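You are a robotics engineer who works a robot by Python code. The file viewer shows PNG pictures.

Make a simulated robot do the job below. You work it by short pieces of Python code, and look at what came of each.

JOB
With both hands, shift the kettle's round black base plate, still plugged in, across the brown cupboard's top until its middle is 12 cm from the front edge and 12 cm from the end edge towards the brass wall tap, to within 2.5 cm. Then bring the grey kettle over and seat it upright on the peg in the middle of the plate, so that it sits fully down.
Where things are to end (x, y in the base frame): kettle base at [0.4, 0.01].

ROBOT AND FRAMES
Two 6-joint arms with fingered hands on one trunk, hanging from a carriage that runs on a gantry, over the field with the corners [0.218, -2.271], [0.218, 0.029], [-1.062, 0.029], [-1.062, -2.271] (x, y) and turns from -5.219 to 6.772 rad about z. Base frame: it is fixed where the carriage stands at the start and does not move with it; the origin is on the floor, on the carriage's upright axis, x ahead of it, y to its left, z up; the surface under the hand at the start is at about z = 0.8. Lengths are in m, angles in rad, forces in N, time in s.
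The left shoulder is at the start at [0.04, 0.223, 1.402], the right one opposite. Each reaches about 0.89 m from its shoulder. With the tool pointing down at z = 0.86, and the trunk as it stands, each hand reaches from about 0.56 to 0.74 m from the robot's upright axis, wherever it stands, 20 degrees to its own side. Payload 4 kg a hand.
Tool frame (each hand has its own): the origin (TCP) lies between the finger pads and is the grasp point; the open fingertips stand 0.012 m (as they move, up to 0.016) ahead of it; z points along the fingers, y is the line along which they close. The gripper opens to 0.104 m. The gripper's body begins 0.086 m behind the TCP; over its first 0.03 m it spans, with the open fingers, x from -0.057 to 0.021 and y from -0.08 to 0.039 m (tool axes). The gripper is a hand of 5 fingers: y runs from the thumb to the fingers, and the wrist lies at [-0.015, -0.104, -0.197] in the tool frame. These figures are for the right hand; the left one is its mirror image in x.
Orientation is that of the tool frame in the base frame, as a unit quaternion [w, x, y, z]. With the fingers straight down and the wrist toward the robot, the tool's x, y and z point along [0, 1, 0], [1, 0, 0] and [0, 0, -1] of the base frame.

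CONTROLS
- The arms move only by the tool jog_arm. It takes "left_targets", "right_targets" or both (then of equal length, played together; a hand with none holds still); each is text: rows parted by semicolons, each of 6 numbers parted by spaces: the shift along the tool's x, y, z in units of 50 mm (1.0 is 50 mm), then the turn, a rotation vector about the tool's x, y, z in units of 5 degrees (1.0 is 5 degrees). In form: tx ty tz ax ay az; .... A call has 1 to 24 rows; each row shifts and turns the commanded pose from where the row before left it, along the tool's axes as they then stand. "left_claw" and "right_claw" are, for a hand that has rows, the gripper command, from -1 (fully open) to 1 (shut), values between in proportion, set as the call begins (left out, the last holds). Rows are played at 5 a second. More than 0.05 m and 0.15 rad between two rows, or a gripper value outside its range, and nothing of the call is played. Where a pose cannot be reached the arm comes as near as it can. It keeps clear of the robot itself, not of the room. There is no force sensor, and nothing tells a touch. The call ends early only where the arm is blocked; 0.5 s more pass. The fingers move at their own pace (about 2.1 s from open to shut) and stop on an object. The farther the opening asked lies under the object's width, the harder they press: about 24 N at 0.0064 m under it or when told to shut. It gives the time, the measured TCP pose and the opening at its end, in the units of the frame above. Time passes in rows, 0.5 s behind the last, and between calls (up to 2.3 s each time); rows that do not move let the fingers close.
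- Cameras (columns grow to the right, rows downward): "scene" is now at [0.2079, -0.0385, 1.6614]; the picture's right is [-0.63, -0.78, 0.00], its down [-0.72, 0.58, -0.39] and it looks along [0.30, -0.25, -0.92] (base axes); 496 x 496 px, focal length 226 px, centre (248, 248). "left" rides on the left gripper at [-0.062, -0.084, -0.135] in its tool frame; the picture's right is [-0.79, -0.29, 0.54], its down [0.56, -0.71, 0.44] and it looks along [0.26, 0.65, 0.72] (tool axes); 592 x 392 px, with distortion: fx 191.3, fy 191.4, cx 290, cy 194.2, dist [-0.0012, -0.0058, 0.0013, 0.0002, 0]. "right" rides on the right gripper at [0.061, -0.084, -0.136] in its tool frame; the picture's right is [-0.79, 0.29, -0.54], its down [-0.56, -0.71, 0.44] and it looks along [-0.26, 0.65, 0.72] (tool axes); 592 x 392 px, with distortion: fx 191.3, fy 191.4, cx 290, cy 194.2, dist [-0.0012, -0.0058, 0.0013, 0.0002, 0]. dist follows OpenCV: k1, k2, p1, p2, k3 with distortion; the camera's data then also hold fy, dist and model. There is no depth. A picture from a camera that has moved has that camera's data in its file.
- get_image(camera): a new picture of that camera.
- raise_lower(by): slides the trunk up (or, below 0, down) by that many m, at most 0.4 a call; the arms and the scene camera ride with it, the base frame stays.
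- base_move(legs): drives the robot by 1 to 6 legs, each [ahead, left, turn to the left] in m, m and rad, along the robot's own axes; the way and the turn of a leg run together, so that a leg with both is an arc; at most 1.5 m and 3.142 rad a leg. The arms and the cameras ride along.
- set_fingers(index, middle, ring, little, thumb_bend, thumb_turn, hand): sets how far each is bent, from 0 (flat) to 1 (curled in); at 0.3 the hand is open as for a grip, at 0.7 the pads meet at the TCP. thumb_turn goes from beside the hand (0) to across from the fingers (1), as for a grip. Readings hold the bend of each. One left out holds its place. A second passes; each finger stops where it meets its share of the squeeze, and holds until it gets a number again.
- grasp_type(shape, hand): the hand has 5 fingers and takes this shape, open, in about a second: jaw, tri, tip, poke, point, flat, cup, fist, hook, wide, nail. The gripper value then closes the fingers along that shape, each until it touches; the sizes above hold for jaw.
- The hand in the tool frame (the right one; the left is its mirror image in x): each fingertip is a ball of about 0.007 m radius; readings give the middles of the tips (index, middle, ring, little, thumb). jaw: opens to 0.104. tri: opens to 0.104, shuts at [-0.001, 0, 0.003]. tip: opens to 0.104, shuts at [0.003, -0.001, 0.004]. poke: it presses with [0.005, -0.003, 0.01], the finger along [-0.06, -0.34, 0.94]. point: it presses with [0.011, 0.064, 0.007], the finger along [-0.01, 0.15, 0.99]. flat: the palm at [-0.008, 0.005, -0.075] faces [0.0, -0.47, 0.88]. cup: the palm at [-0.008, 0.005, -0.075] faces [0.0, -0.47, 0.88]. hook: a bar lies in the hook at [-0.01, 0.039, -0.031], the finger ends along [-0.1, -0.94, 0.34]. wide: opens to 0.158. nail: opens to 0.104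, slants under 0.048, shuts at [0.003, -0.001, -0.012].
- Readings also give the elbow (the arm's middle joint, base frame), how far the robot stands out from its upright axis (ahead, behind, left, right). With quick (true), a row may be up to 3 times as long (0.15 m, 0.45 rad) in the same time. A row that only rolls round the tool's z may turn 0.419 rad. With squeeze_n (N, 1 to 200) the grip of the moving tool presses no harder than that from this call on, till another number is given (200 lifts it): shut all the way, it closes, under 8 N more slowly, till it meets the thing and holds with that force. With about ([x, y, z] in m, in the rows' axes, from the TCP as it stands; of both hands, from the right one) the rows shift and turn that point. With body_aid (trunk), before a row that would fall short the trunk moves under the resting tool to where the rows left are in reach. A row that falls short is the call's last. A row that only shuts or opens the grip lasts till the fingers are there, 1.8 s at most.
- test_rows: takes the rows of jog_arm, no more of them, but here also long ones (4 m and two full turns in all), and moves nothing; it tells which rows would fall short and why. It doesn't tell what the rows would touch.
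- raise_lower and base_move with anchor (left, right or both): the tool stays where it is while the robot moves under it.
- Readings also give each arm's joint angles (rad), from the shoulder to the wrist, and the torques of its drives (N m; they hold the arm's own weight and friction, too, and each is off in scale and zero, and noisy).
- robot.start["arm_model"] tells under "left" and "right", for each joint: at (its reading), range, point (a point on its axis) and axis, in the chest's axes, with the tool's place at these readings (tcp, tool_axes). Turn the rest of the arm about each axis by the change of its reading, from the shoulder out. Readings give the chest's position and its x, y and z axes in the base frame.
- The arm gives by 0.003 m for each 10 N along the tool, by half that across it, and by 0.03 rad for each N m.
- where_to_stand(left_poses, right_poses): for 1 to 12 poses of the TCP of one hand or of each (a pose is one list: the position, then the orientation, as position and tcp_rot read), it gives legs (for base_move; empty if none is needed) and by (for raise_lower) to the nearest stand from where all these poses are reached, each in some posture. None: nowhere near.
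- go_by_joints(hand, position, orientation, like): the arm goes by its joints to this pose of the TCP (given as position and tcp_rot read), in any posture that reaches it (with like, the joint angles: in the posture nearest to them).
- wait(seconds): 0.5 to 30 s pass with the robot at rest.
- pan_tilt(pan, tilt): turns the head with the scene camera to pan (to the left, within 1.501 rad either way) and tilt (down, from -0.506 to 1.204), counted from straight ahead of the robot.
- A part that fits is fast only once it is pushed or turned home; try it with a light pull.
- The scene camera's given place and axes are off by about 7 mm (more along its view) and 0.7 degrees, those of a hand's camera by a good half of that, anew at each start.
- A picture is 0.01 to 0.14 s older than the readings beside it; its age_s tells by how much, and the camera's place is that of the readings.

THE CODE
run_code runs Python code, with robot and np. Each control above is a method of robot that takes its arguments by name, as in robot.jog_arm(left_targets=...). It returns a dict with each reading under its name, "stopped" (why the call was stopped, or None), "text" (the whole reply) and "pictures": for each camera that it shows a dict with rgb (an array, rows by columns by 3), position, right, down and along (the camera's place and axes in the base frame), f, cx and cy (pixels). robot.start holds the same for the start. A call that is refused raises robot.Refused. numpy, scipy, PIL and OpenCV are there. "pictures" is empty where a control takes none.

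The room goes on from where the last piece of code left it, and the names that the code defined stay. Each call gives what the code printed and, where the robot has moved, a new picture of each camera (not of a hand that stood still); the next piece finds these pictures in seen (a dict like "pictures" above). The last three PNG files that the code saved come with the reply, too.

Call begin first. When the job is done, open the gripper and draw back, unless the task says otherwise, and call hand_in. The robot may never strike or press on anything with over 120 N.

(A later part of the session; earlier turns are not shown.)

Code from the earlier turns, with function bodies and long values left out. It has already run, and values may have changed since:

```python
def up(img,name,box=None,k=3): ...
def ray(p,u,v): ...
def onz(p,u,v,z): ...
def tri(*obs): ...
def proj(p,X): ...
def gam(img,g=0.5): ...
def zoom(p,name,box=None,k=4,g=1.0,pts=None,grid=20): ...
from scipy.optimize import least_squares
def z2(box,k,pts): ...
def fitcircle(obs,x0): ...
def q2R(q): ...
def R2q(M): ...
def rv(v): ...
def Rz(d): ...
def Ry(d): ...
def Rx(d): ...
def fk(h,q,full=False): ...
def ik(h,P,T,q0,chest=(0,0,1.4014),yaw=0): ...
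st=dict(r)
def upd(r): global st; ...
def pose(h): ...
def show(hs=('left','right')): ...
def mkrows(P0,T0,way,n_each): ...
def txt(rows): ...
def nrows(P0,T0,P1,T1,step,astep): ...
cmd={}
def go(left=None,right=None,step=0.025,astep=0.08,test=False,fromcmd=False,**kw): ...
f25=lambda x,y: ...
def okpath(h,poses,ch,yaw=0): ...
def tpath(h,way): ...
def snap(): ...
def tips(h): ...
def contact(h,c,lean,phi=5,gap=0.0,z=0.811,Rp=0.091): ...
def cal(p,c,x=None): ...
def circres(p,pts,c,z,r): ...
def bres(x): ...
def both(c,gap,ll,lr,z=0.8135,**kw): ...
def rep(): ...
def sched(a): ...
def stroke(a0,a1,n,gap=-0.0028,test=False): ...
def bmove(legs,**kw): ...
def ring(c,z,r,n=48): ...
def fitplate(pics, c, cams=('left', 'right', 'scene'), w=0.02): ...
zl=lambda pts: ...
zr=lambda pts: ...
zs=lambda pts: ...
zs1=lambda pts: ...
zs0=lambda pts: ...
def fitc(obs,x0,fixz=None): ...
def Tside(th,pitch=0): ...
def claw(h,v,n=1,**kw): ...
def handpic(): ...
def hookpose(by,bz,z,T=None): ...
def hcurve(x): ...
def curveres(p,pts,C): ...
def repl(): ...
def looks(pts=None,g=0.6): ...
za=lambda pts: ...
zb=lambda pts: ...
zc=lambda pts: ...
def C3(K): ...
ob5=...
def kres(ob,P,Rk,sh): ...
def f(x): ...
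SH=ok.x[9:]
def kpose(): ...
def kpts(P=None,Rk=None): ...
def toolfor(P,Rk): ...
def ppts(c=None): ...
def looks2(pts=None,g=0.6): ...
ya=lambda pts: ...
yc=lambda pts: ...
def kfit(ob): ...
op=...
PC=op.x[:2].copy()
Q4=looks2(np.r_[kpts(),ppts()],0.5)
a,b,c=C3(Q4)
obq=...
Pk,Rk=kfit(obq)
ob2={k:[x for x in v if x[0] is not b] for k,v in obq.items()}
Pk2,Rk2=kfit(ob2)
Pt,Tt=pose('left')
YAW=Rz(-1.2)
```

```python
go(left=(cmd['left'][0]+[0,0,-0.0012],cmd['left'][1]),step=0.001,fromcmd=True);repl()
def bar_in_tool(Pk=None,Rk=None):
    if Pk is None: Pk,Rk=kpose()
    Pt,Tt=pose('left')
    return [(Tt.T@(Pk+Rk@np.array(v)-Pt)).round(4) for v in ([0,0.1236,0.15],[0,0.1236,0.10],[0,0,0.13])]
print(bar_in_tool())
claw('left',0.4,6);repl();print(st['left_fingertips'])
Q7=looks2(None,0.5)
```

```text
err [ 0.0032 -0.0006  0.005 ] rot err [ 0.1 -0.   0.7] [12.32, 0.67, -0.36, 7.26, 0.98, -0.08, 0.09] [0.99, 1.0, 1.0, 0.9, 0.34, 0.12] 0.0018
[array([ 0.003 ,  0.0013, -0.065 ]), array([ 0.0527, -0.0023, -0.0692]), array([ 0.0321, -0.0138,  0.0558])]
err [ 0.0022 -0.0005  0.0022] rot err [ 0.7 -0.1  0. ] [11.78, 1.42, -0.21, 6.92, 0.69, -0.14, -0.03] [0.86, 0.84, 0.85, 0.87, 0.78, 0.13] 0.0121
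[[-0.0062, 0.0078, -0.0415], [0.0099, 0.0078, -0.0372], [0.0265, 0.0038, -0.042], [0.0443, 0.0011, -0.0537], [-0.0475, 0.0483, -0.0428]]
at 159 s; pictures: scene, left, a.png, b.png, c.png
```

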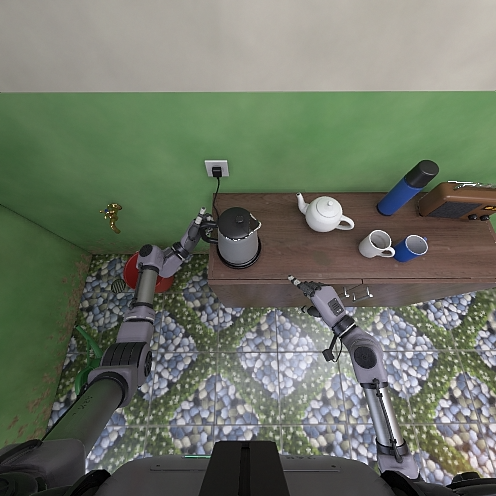

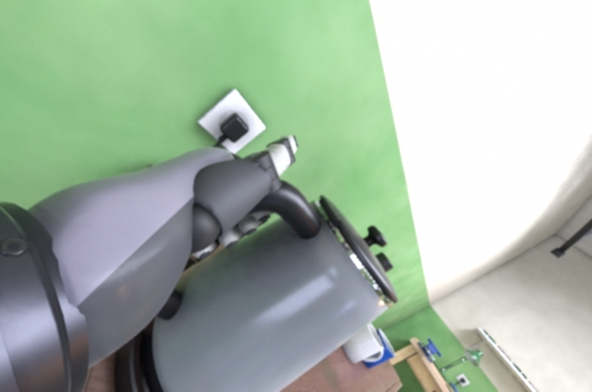

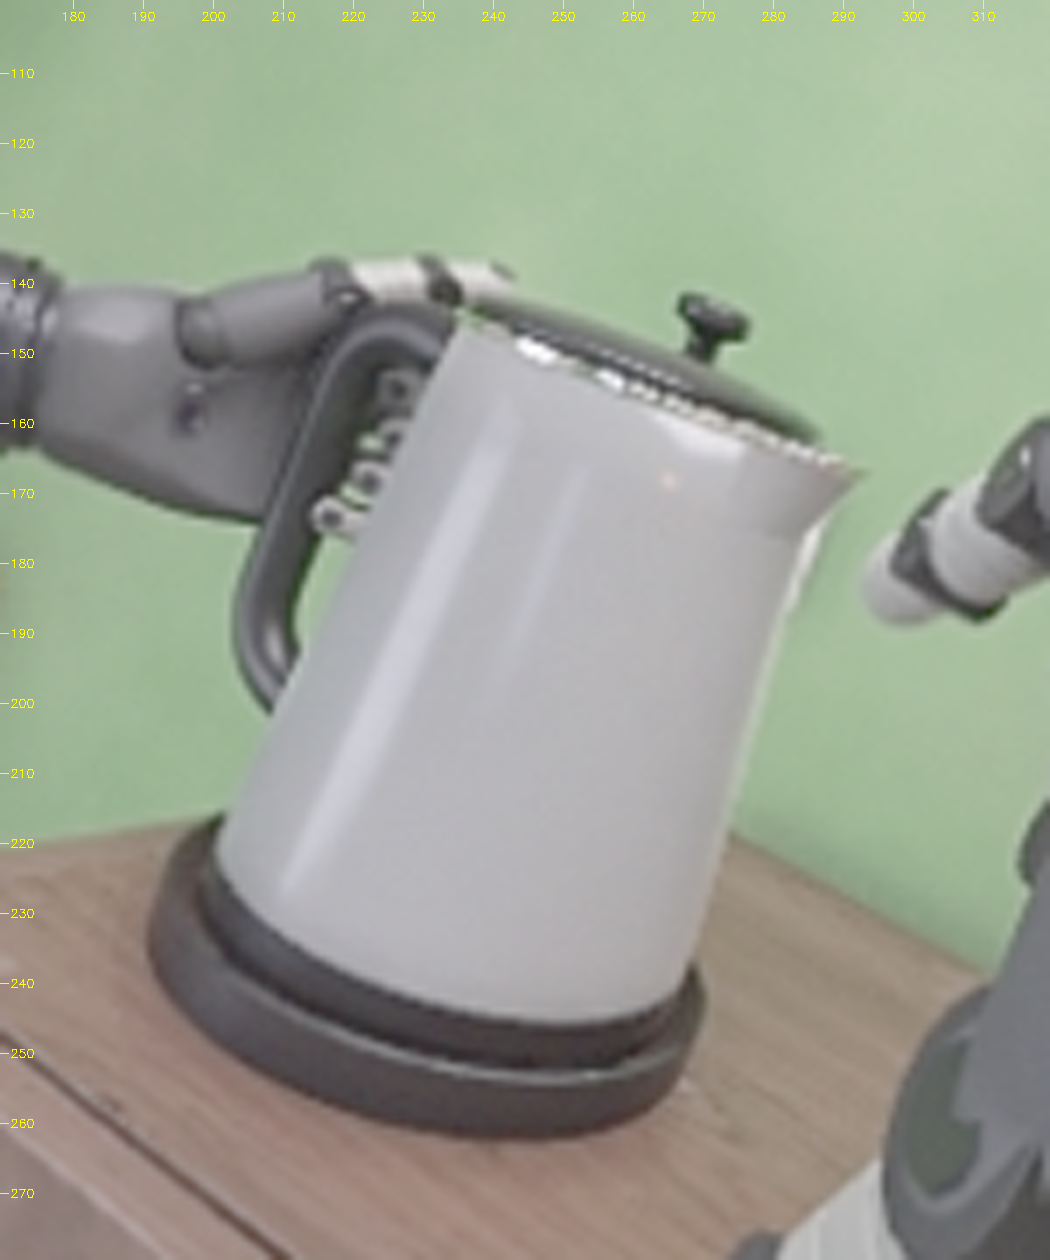

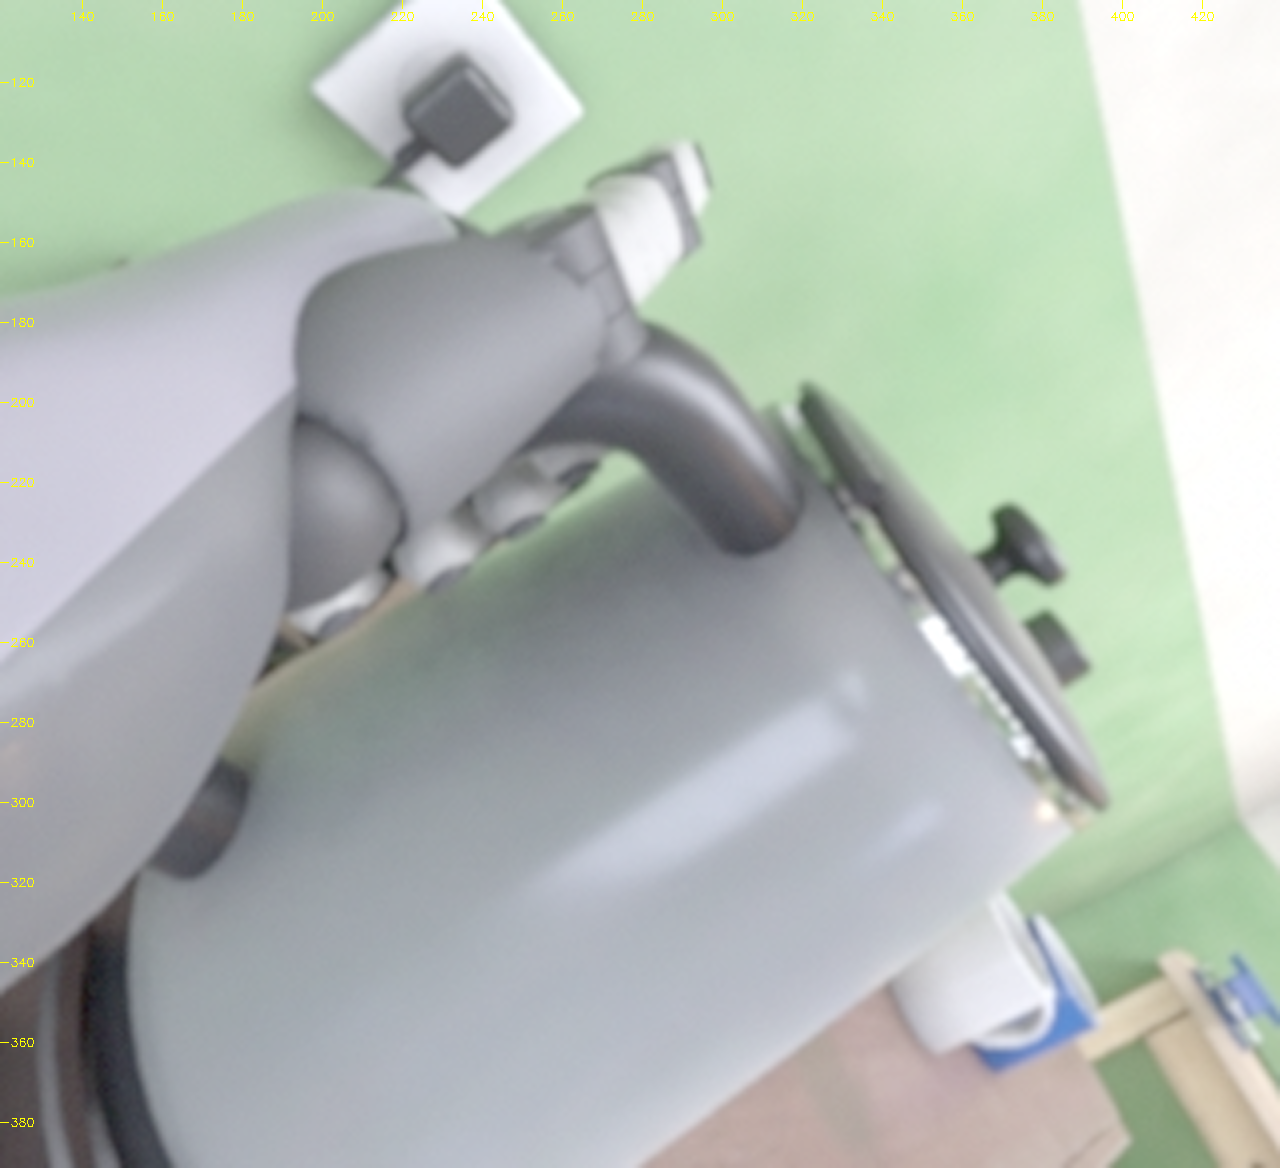

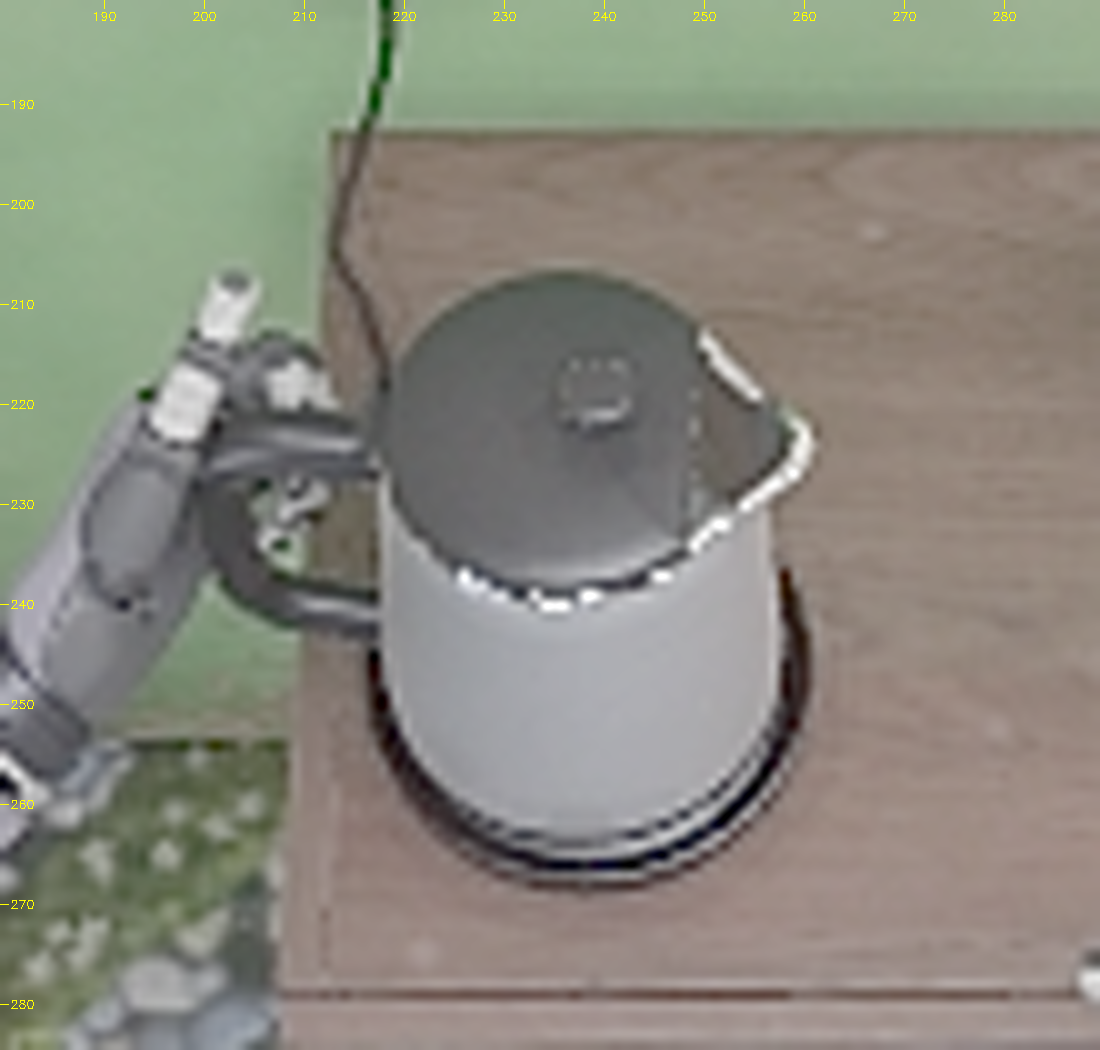

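```python
def tmove(d,step=0.003,**kw):
    P_,T_=cmd['left'];go(left=(P_+T_@np.array(d),T_),step=step,fromcmd=True,**kw);repl()
claw('left',-0.3,3)
tmove([-0.002,0,-0.005],0.002,left_claw=-0.3)
claw('left',-1,5);repl();print(st['left_fingertips'])
tmove([0,0.014,-0.008])
Q8=snap();zoom(Q8['scene'],'a.png',(170,180,290,285),9,0.5,grid=10)
t=go(left=(cmd['left'][0]+cmd['left'][1]@[0,0.002,-0.09],cmd['left'][1]),test=True);print(t.split('\n')[0]);assert 'short' not in t
tmove([0,0.002,-0.03],0.004)
tmove([0,0.0,-0.06],0.008)
```

```text
err [0.0028 0.0002 0.0011] rot err [ 0.1 -0.   0. ] [14.28, 2.26, -0.35, 7.88, 1.11, -0.34, -0.22] [0.77, 0.74, 0.75, 0.78, 0.75, 0.13] 0.0261
err [0.0029 0.0002 0.0012] rot err [ 0.1 -0.   0. ] [14.01, 2.15, -0.35, 7.87, 1.0, -0.29, -0.17] [0.59, 0.53, 0.58, 0.67, 0.75, 0.13] 0.04
[[-0.009, 0.0326, -0.0165], [0.0099, 0.0373, -0.0098], [0.0291, 0.0313, -0.0164], [0.0478, 0.0208, -0.0302], [-0.0493, 0.0493, -0.0421]]
err [ 0.0015 -0.0013  0.001 ] rot err [ 0.1 -0.   0. ] [14.68, 2.68, -0.38, 7.93, 0.97, -0.33, -0.18] [0.59, 0.53, 0.58, 0.67, 0.75, 0.13] 0.04
every row is in reach
err [ 0.001  -0.0001  0.0006] rot err [ 0.3 -0.1  0. ] [14.26, 3.72, -0.34, 7.82, 1.05, -0.28, -0.15] [0.59, 0.53, 0.58, 0.67, 0.75, 0.13] 0.04
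err [ 0.0012 -0.0004  0.0013] rot err [ 0.3 -0.1  0. ] [14.8, 5.65, -0.48, 7.07, 1.0, -0.33, -0.17] [0.59, 0.53, 0.58, 0.67, 0.75, 0.13] 0.04
at 169 s; pictures: scene, left, a.png
```

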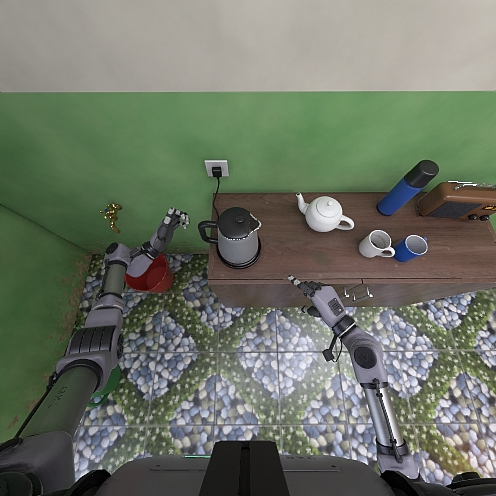

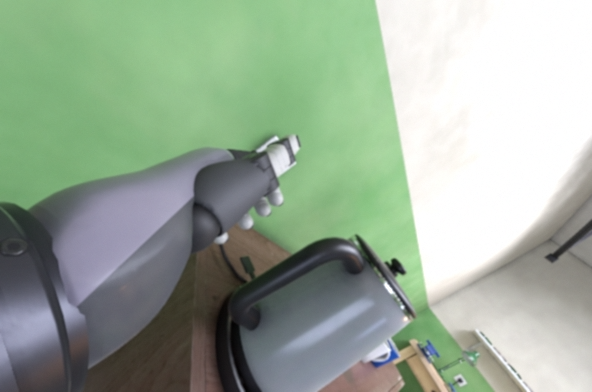

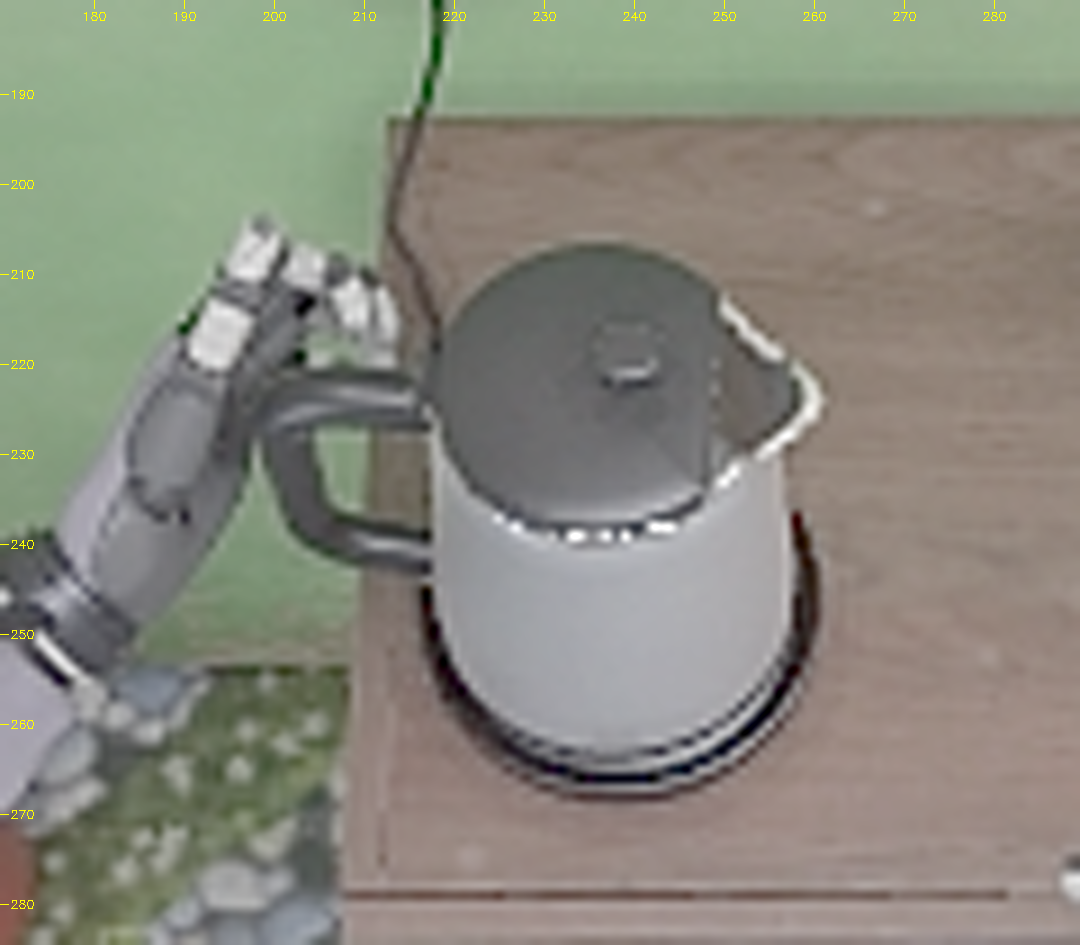

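```python
l=([0.36,0.215,0.90],Tside(-8))
t=go(left=l,test=True);print(t);
if 'short' in t:
    l=([0.34,0.215,0.92],Tside(0));t=go(left=l,test=True);print(t);assert 'short' not in t
go(left=l,step=0.012,astep=0.04);upd(robot.wait(seconds=2))
Q9=snap();a,b,c=C3(Q9)
uv=proj(b,np.r_[ring(PC,0.801,0.1),ring(PC,1.04,0.07)]);bx=np.r_[uv.min(0)-25,uv.max(0)+15].astype(int);print(bx)
zoom(b,'b.png',bx,6,0.5,grid=10);zoom(a,'a.png',(170,120,310,280),8,0.5,grid=10);zoom(c,'c.png',(180,180,290,285),10,0.5,grid=10)
```

```text
left hand would fall short: row 2, 3, 4 (row 2: the arm is stretched; short by 0.004 m and 0.0 rad; the last pose is in reach with the trunk moved by -0.1 m; with body_aid the robot looks for a place from which the rows are in reach)
left fingertips at the last pose, as now bent (base frame): [[0.394, 0.226, 0.908], [0.397, 0.219, 0.889], [0.392, 0.226, 0.87], [0.384, 0.241, 0.851], [0.413, 0.25, 0.948]]
every row is in reach
left fingertips at the last pose, as now bent (base frame): [[0.372, 0.231, 0.928], [0.376, 0.225, 0.909], [0.37, 0.231, 0.89], [0.36, 0.245, 0.871], [0.388, 0.257, 0.968]]
[227 146 445 343]
at 173 s; pictures: scene, left, b.png, a.png, c.png
```

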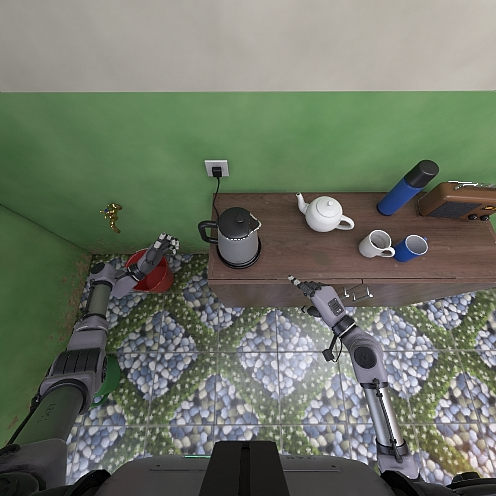

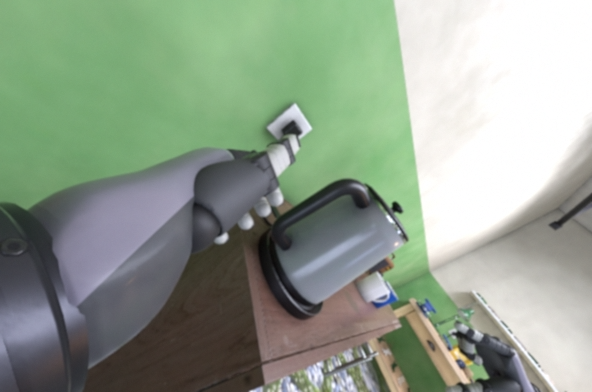

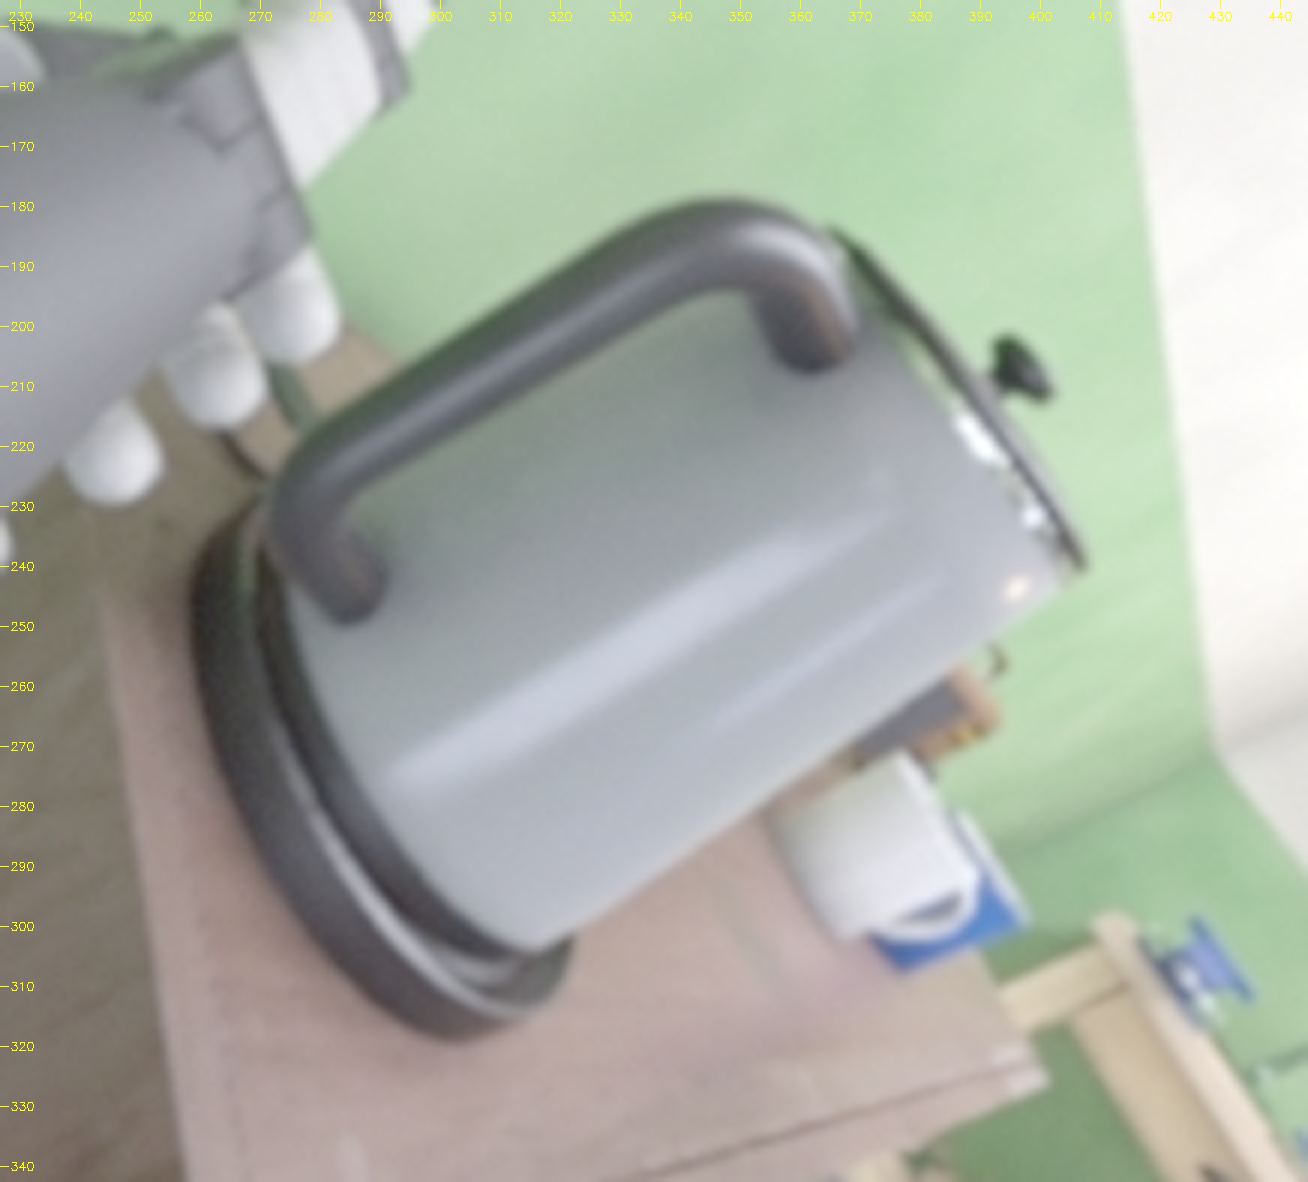

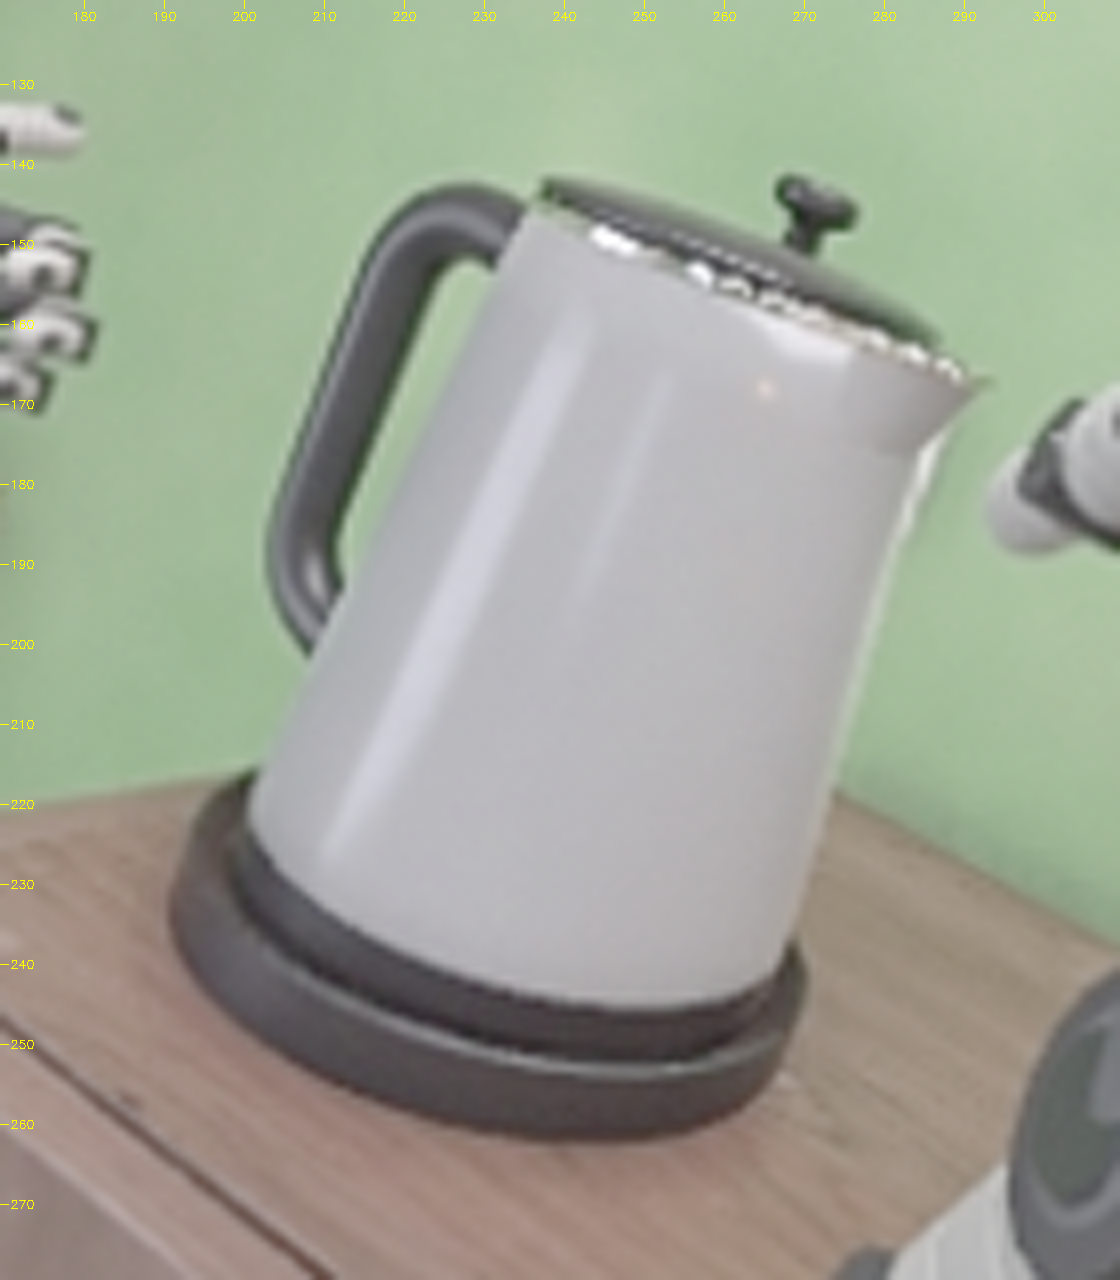

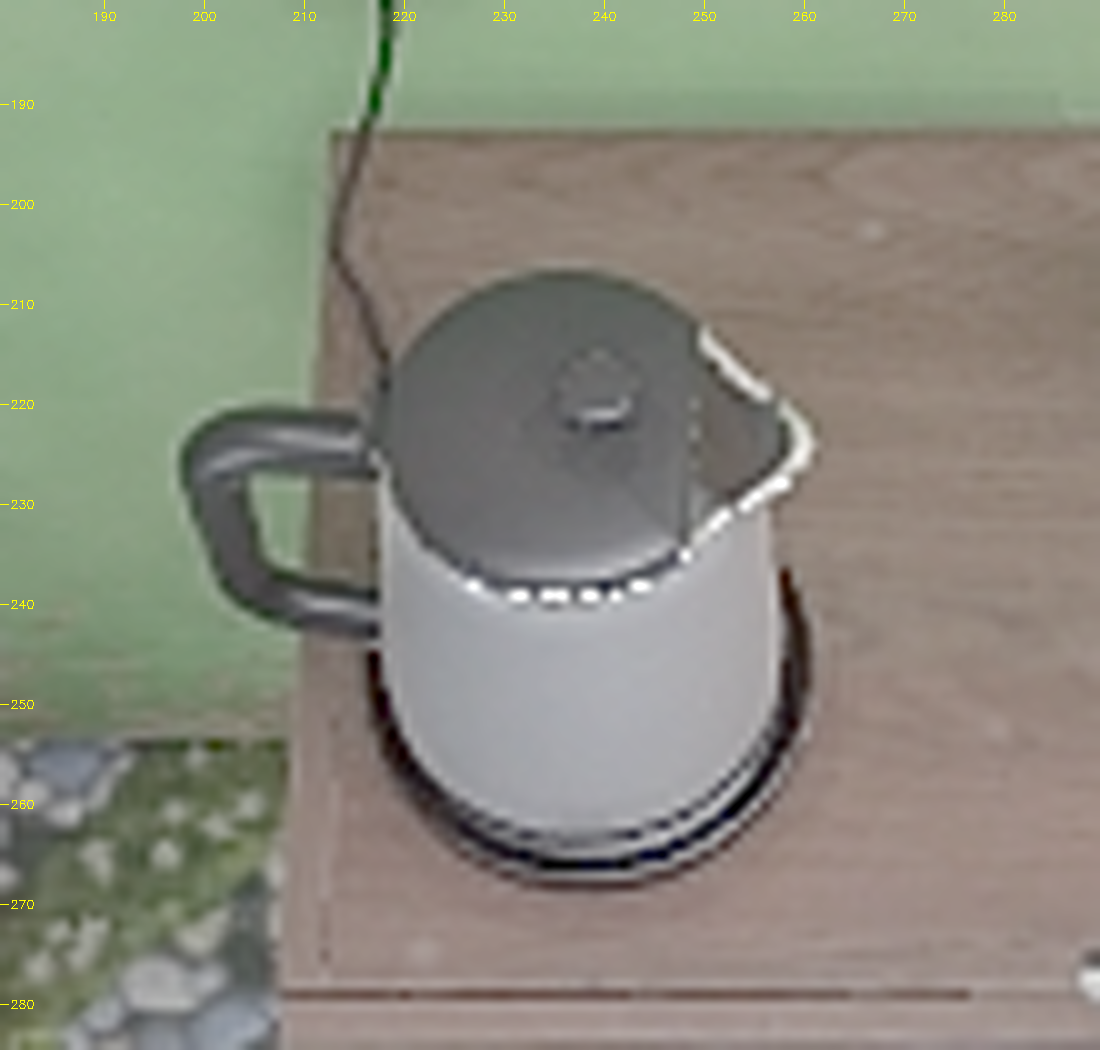

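```python
xb=lambda pts:z2((227,146),6,pts);xa=lambda pts:z2((170,120),8,pts)
obf=dict(band=[(a,xa([(246,820),(280,875),(350,925),(450,970),(560,1002),(660,1008),(740,995),(780,968)])),(b,xb([(280,580),(305,690),(360,800),(430,890),(500,945),(535,950)]))],
 foot=[(b,xb([(258,650),(300,770),(370,880),(440,945),(490,962)])),(c,yc([(510,835),(580,846),(660,830),(735,780)]))],
 sil=[(a,xa([(525,220),(440,390),(345,590),(255,795),(920,455),(880,610),(830,800),(792,935)])),(b,xb([(1060,590),(950,668),(750,812),(570,925)])),(c,yc([(381,500),(380,640),(772,510),(780,620)]))],
 lid=[(c,yc([(385,400),(420,330),(490,282),(570,270),(660,293),(410,520),(480,572),(560,586),(650,568)]))],
 knob=[(a,xa([(817,203)])),(b,xb([(1022,368)])),(c,yc([(597,385)]))],
 handle=[(a,xa([(500,230),(450,215),(400,265),(350,400),(305,540),(308,600),(328,625)])),(b,xb([(800,290),(720,245),(600,305),(450,395),(320,480),(310,540),(350,590)])),(c,yc([(330,445),(260,440),(320,613)]))])
pb=[(a,xa([(170,920),(215,1000),(310,1070),(450,1122),(590,1141),(700,1122),(765,1075)])),(b,xb([(190,620),(210,740),(270,880),(360,995),(450,1043),(510,1030)])),(c,yc([(420,815),(490,870),(580,889),(670,875),(750,820)]))]
pt=[(a,xa([(190,830),(220,790),(255,770),(807,985),(795,940)])),(b,xb([(575,945),(555,995),(225,525)])),(c,yc([(811,660),(366,680)]))]
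def kfit2(ob,x0=(.404,.01,.816,0,0,0)):
    o=least_squares(lambda x:np.array(kres(ob,x[:3],rv(x[3:]),SH)),x0,x_scale=[.003]*3+[.02]*3,loss='soft_l1')
    print('kettle',o.x[:3],np.degrees(o.x[3:]),np.std(o.fun));return o.x
xk=kfit2(obf)
op=least_squares(lambda x:np.concatenate([circres(p,q,x[:2],0.801+x[2],0.089) for p,q in pb]+[circres(p,q,x[:2],0.8235+x[2],0.09) for p,q in pt]),[.404,.011,0],x_scale=0.003);print('plate',op.x,np.std(op.fun))
print('offset',xk[:2]-op.x[:2],'foot height over top',xk[2]-0.801-op.x[2])
print('same fit for the kettle when it stood on the top:');_=kfit2(ob5,(.398,-.89,.801,0,0,0))
print('edges',onz(c,*yc([(600,995)])[0],0.801),onz(c,*yc([(292,800)])[0],0.801))
```

```text
kettle [0.4065 0.0098 0.8159] [-0.0845  0.181  -2.9743] 0.575342205073057
plate [0.4046 0.0096 0.0003] 1.0353635313414904
offset [0.002  0.0002] foot height over top 0.014565242069517445
same fit for the kettle when it stood on the top:
kettle [ 0.3984 -0.8928  0.8007] [-0.7152 -0.0363 -0.309 ] 0.862492271066286
edges [0.2735 0.0036 0.801 ] [0.3538 0.1276 0.801 ]
at 173 s; pictures: none, as the robot has not moved
```

```python
l=([0.43,0.27,1.02],Tside(0));t=go(left=l,test=True);print(t.split('\n')[0])
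if 'short' not in t:
    go(left=l,step=0.02);F0=snap();p=cal(F0['left'],'left')
    lev=np.array([xk[0],xk[1],xk[2]])+rv(xk[3:])@(np.array([0.5022,-0.8253,0.8241])-[0.397,-0.8895,0.801])
    u,v=proj(p,lev)[0];zoom(p,'a.png',(u-70,v-90,u+130,v+100),5,0.5,pts=[lev])
l=([0.27,0.33,1.08],Tside(20));t=go(left=l,test=True);print(t.split('\n')[0])
if 'short' not in t: go(left=l,step=0.02)
bmove([[-0.08,0,0]])
upd(robot.grasp_type(shape='jaw',hand='left'));upd(robot.grasp_type(shape='jaw',hand='right'))
upd(robot.pan_tilt(pan=-0.4,tilt=1.05));upd(robot.wait(seconds=2));show()
F=snap();p=cal(F['scene'],'scene')
pts=np.r_[ring((0.3797,-0.6458),0.8935,0.041,16),[[0.4168,-0.7076,0.8631],[0.587,-0.2269,0.9142],[0.5248,-0.3329,0.9439]],ring((0.4,0.01),0.801,0.089,24)]
zoom(p,'b.png',(110,130,420,310),4,0.7,pts=pts)
```

```text
every row is in reach
left hand would fall short: row 7, 8 (row 7: joint 4 at its end (1 is at the shoulder); short by 0.015 m and 0.035 rad; another posture of the arm reaches the last pose; with body_aid the robot looks for a place from which the rows are in reach)
t 181.7 stopped None base [-0.2411, -0.0216, -0.008] chest [-0.2367, -0.0204, 1.4018]
left [0.3497, 0.2714, 1.0192] [0.5, 0.501, 0.5, -0.499] w 0.0988 q [0.49, 0.499, 0.0, 0.82, 2.073, -1.26, -0.197] 
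   tau [15.86, 8.26, -0.38, 7.05, 1.04, -0.11, -0.14] bend [0.31, 0.3, 0.3, 0.32, 0.13, 0.97]
right [0.1113, -0.1756, 0.9696] [0.063, 0.486, 0.79, 0.367] w 0.1032 q [-0.6, 0.251, 0.0, 2.241, 1.29, -0.532, -0.848] 
   tau [-0.38, 2.53, -0.12, 7.81, 0.11, 0.51, -0.09] bend [0.32, 0.3, 0.3, 0.31, 0.33, 0.98]
at 182 s; pictures: scene, right, left, a.png, b.png
```

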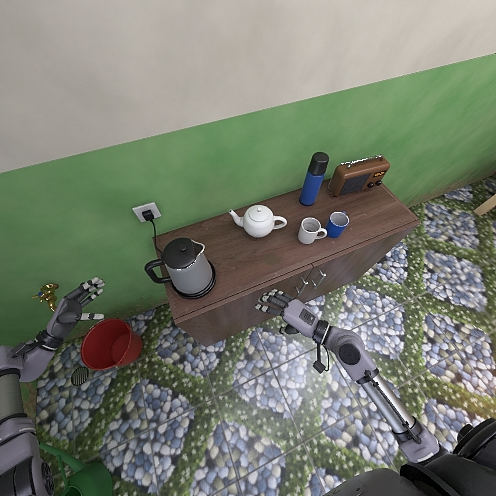

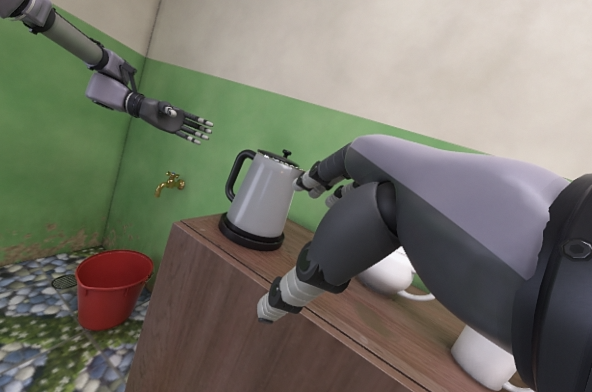

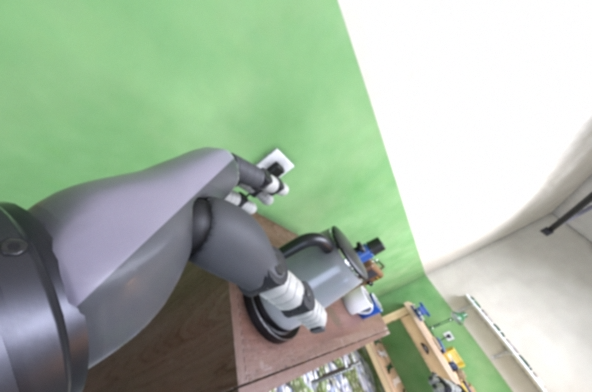

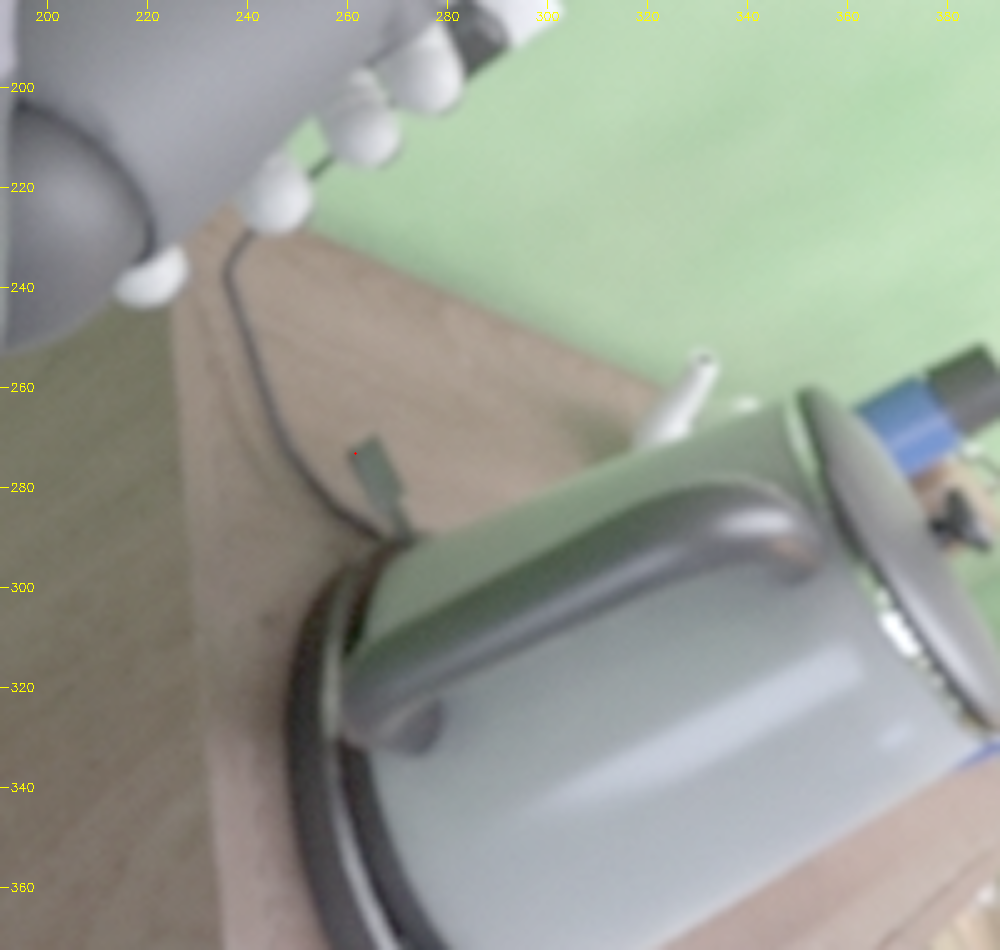

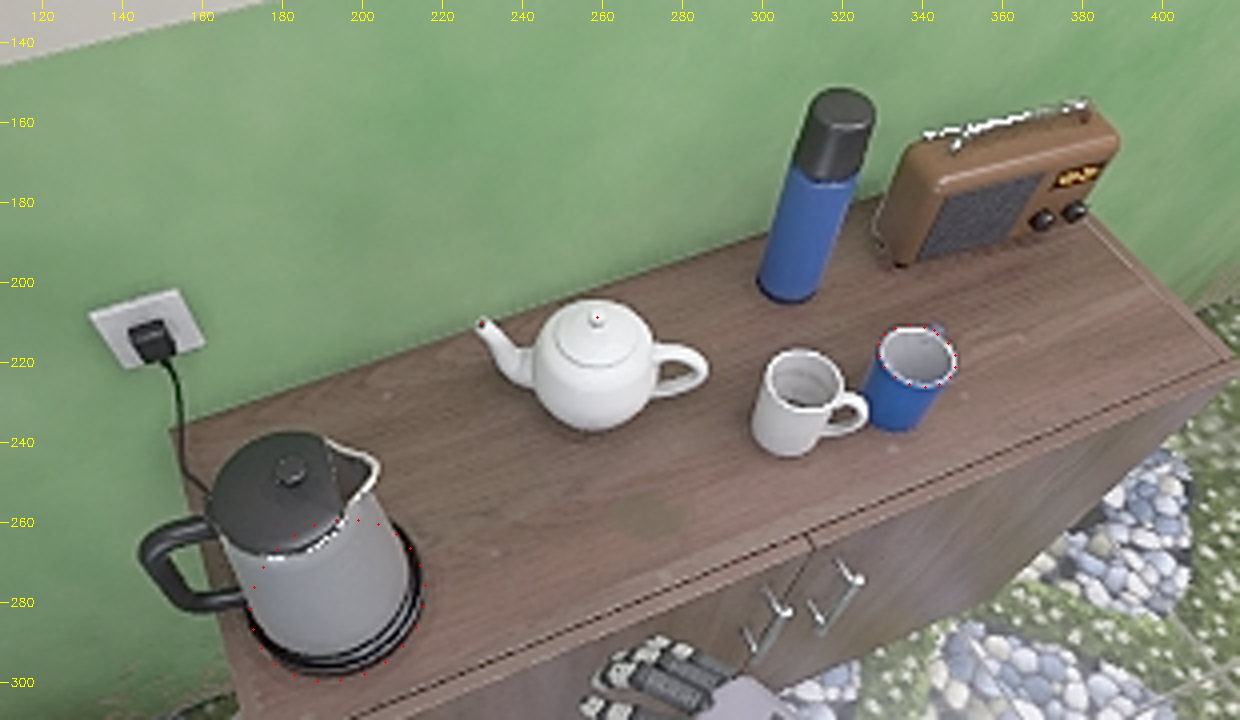

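Request:
hand_in()

```text
Handed in.
```

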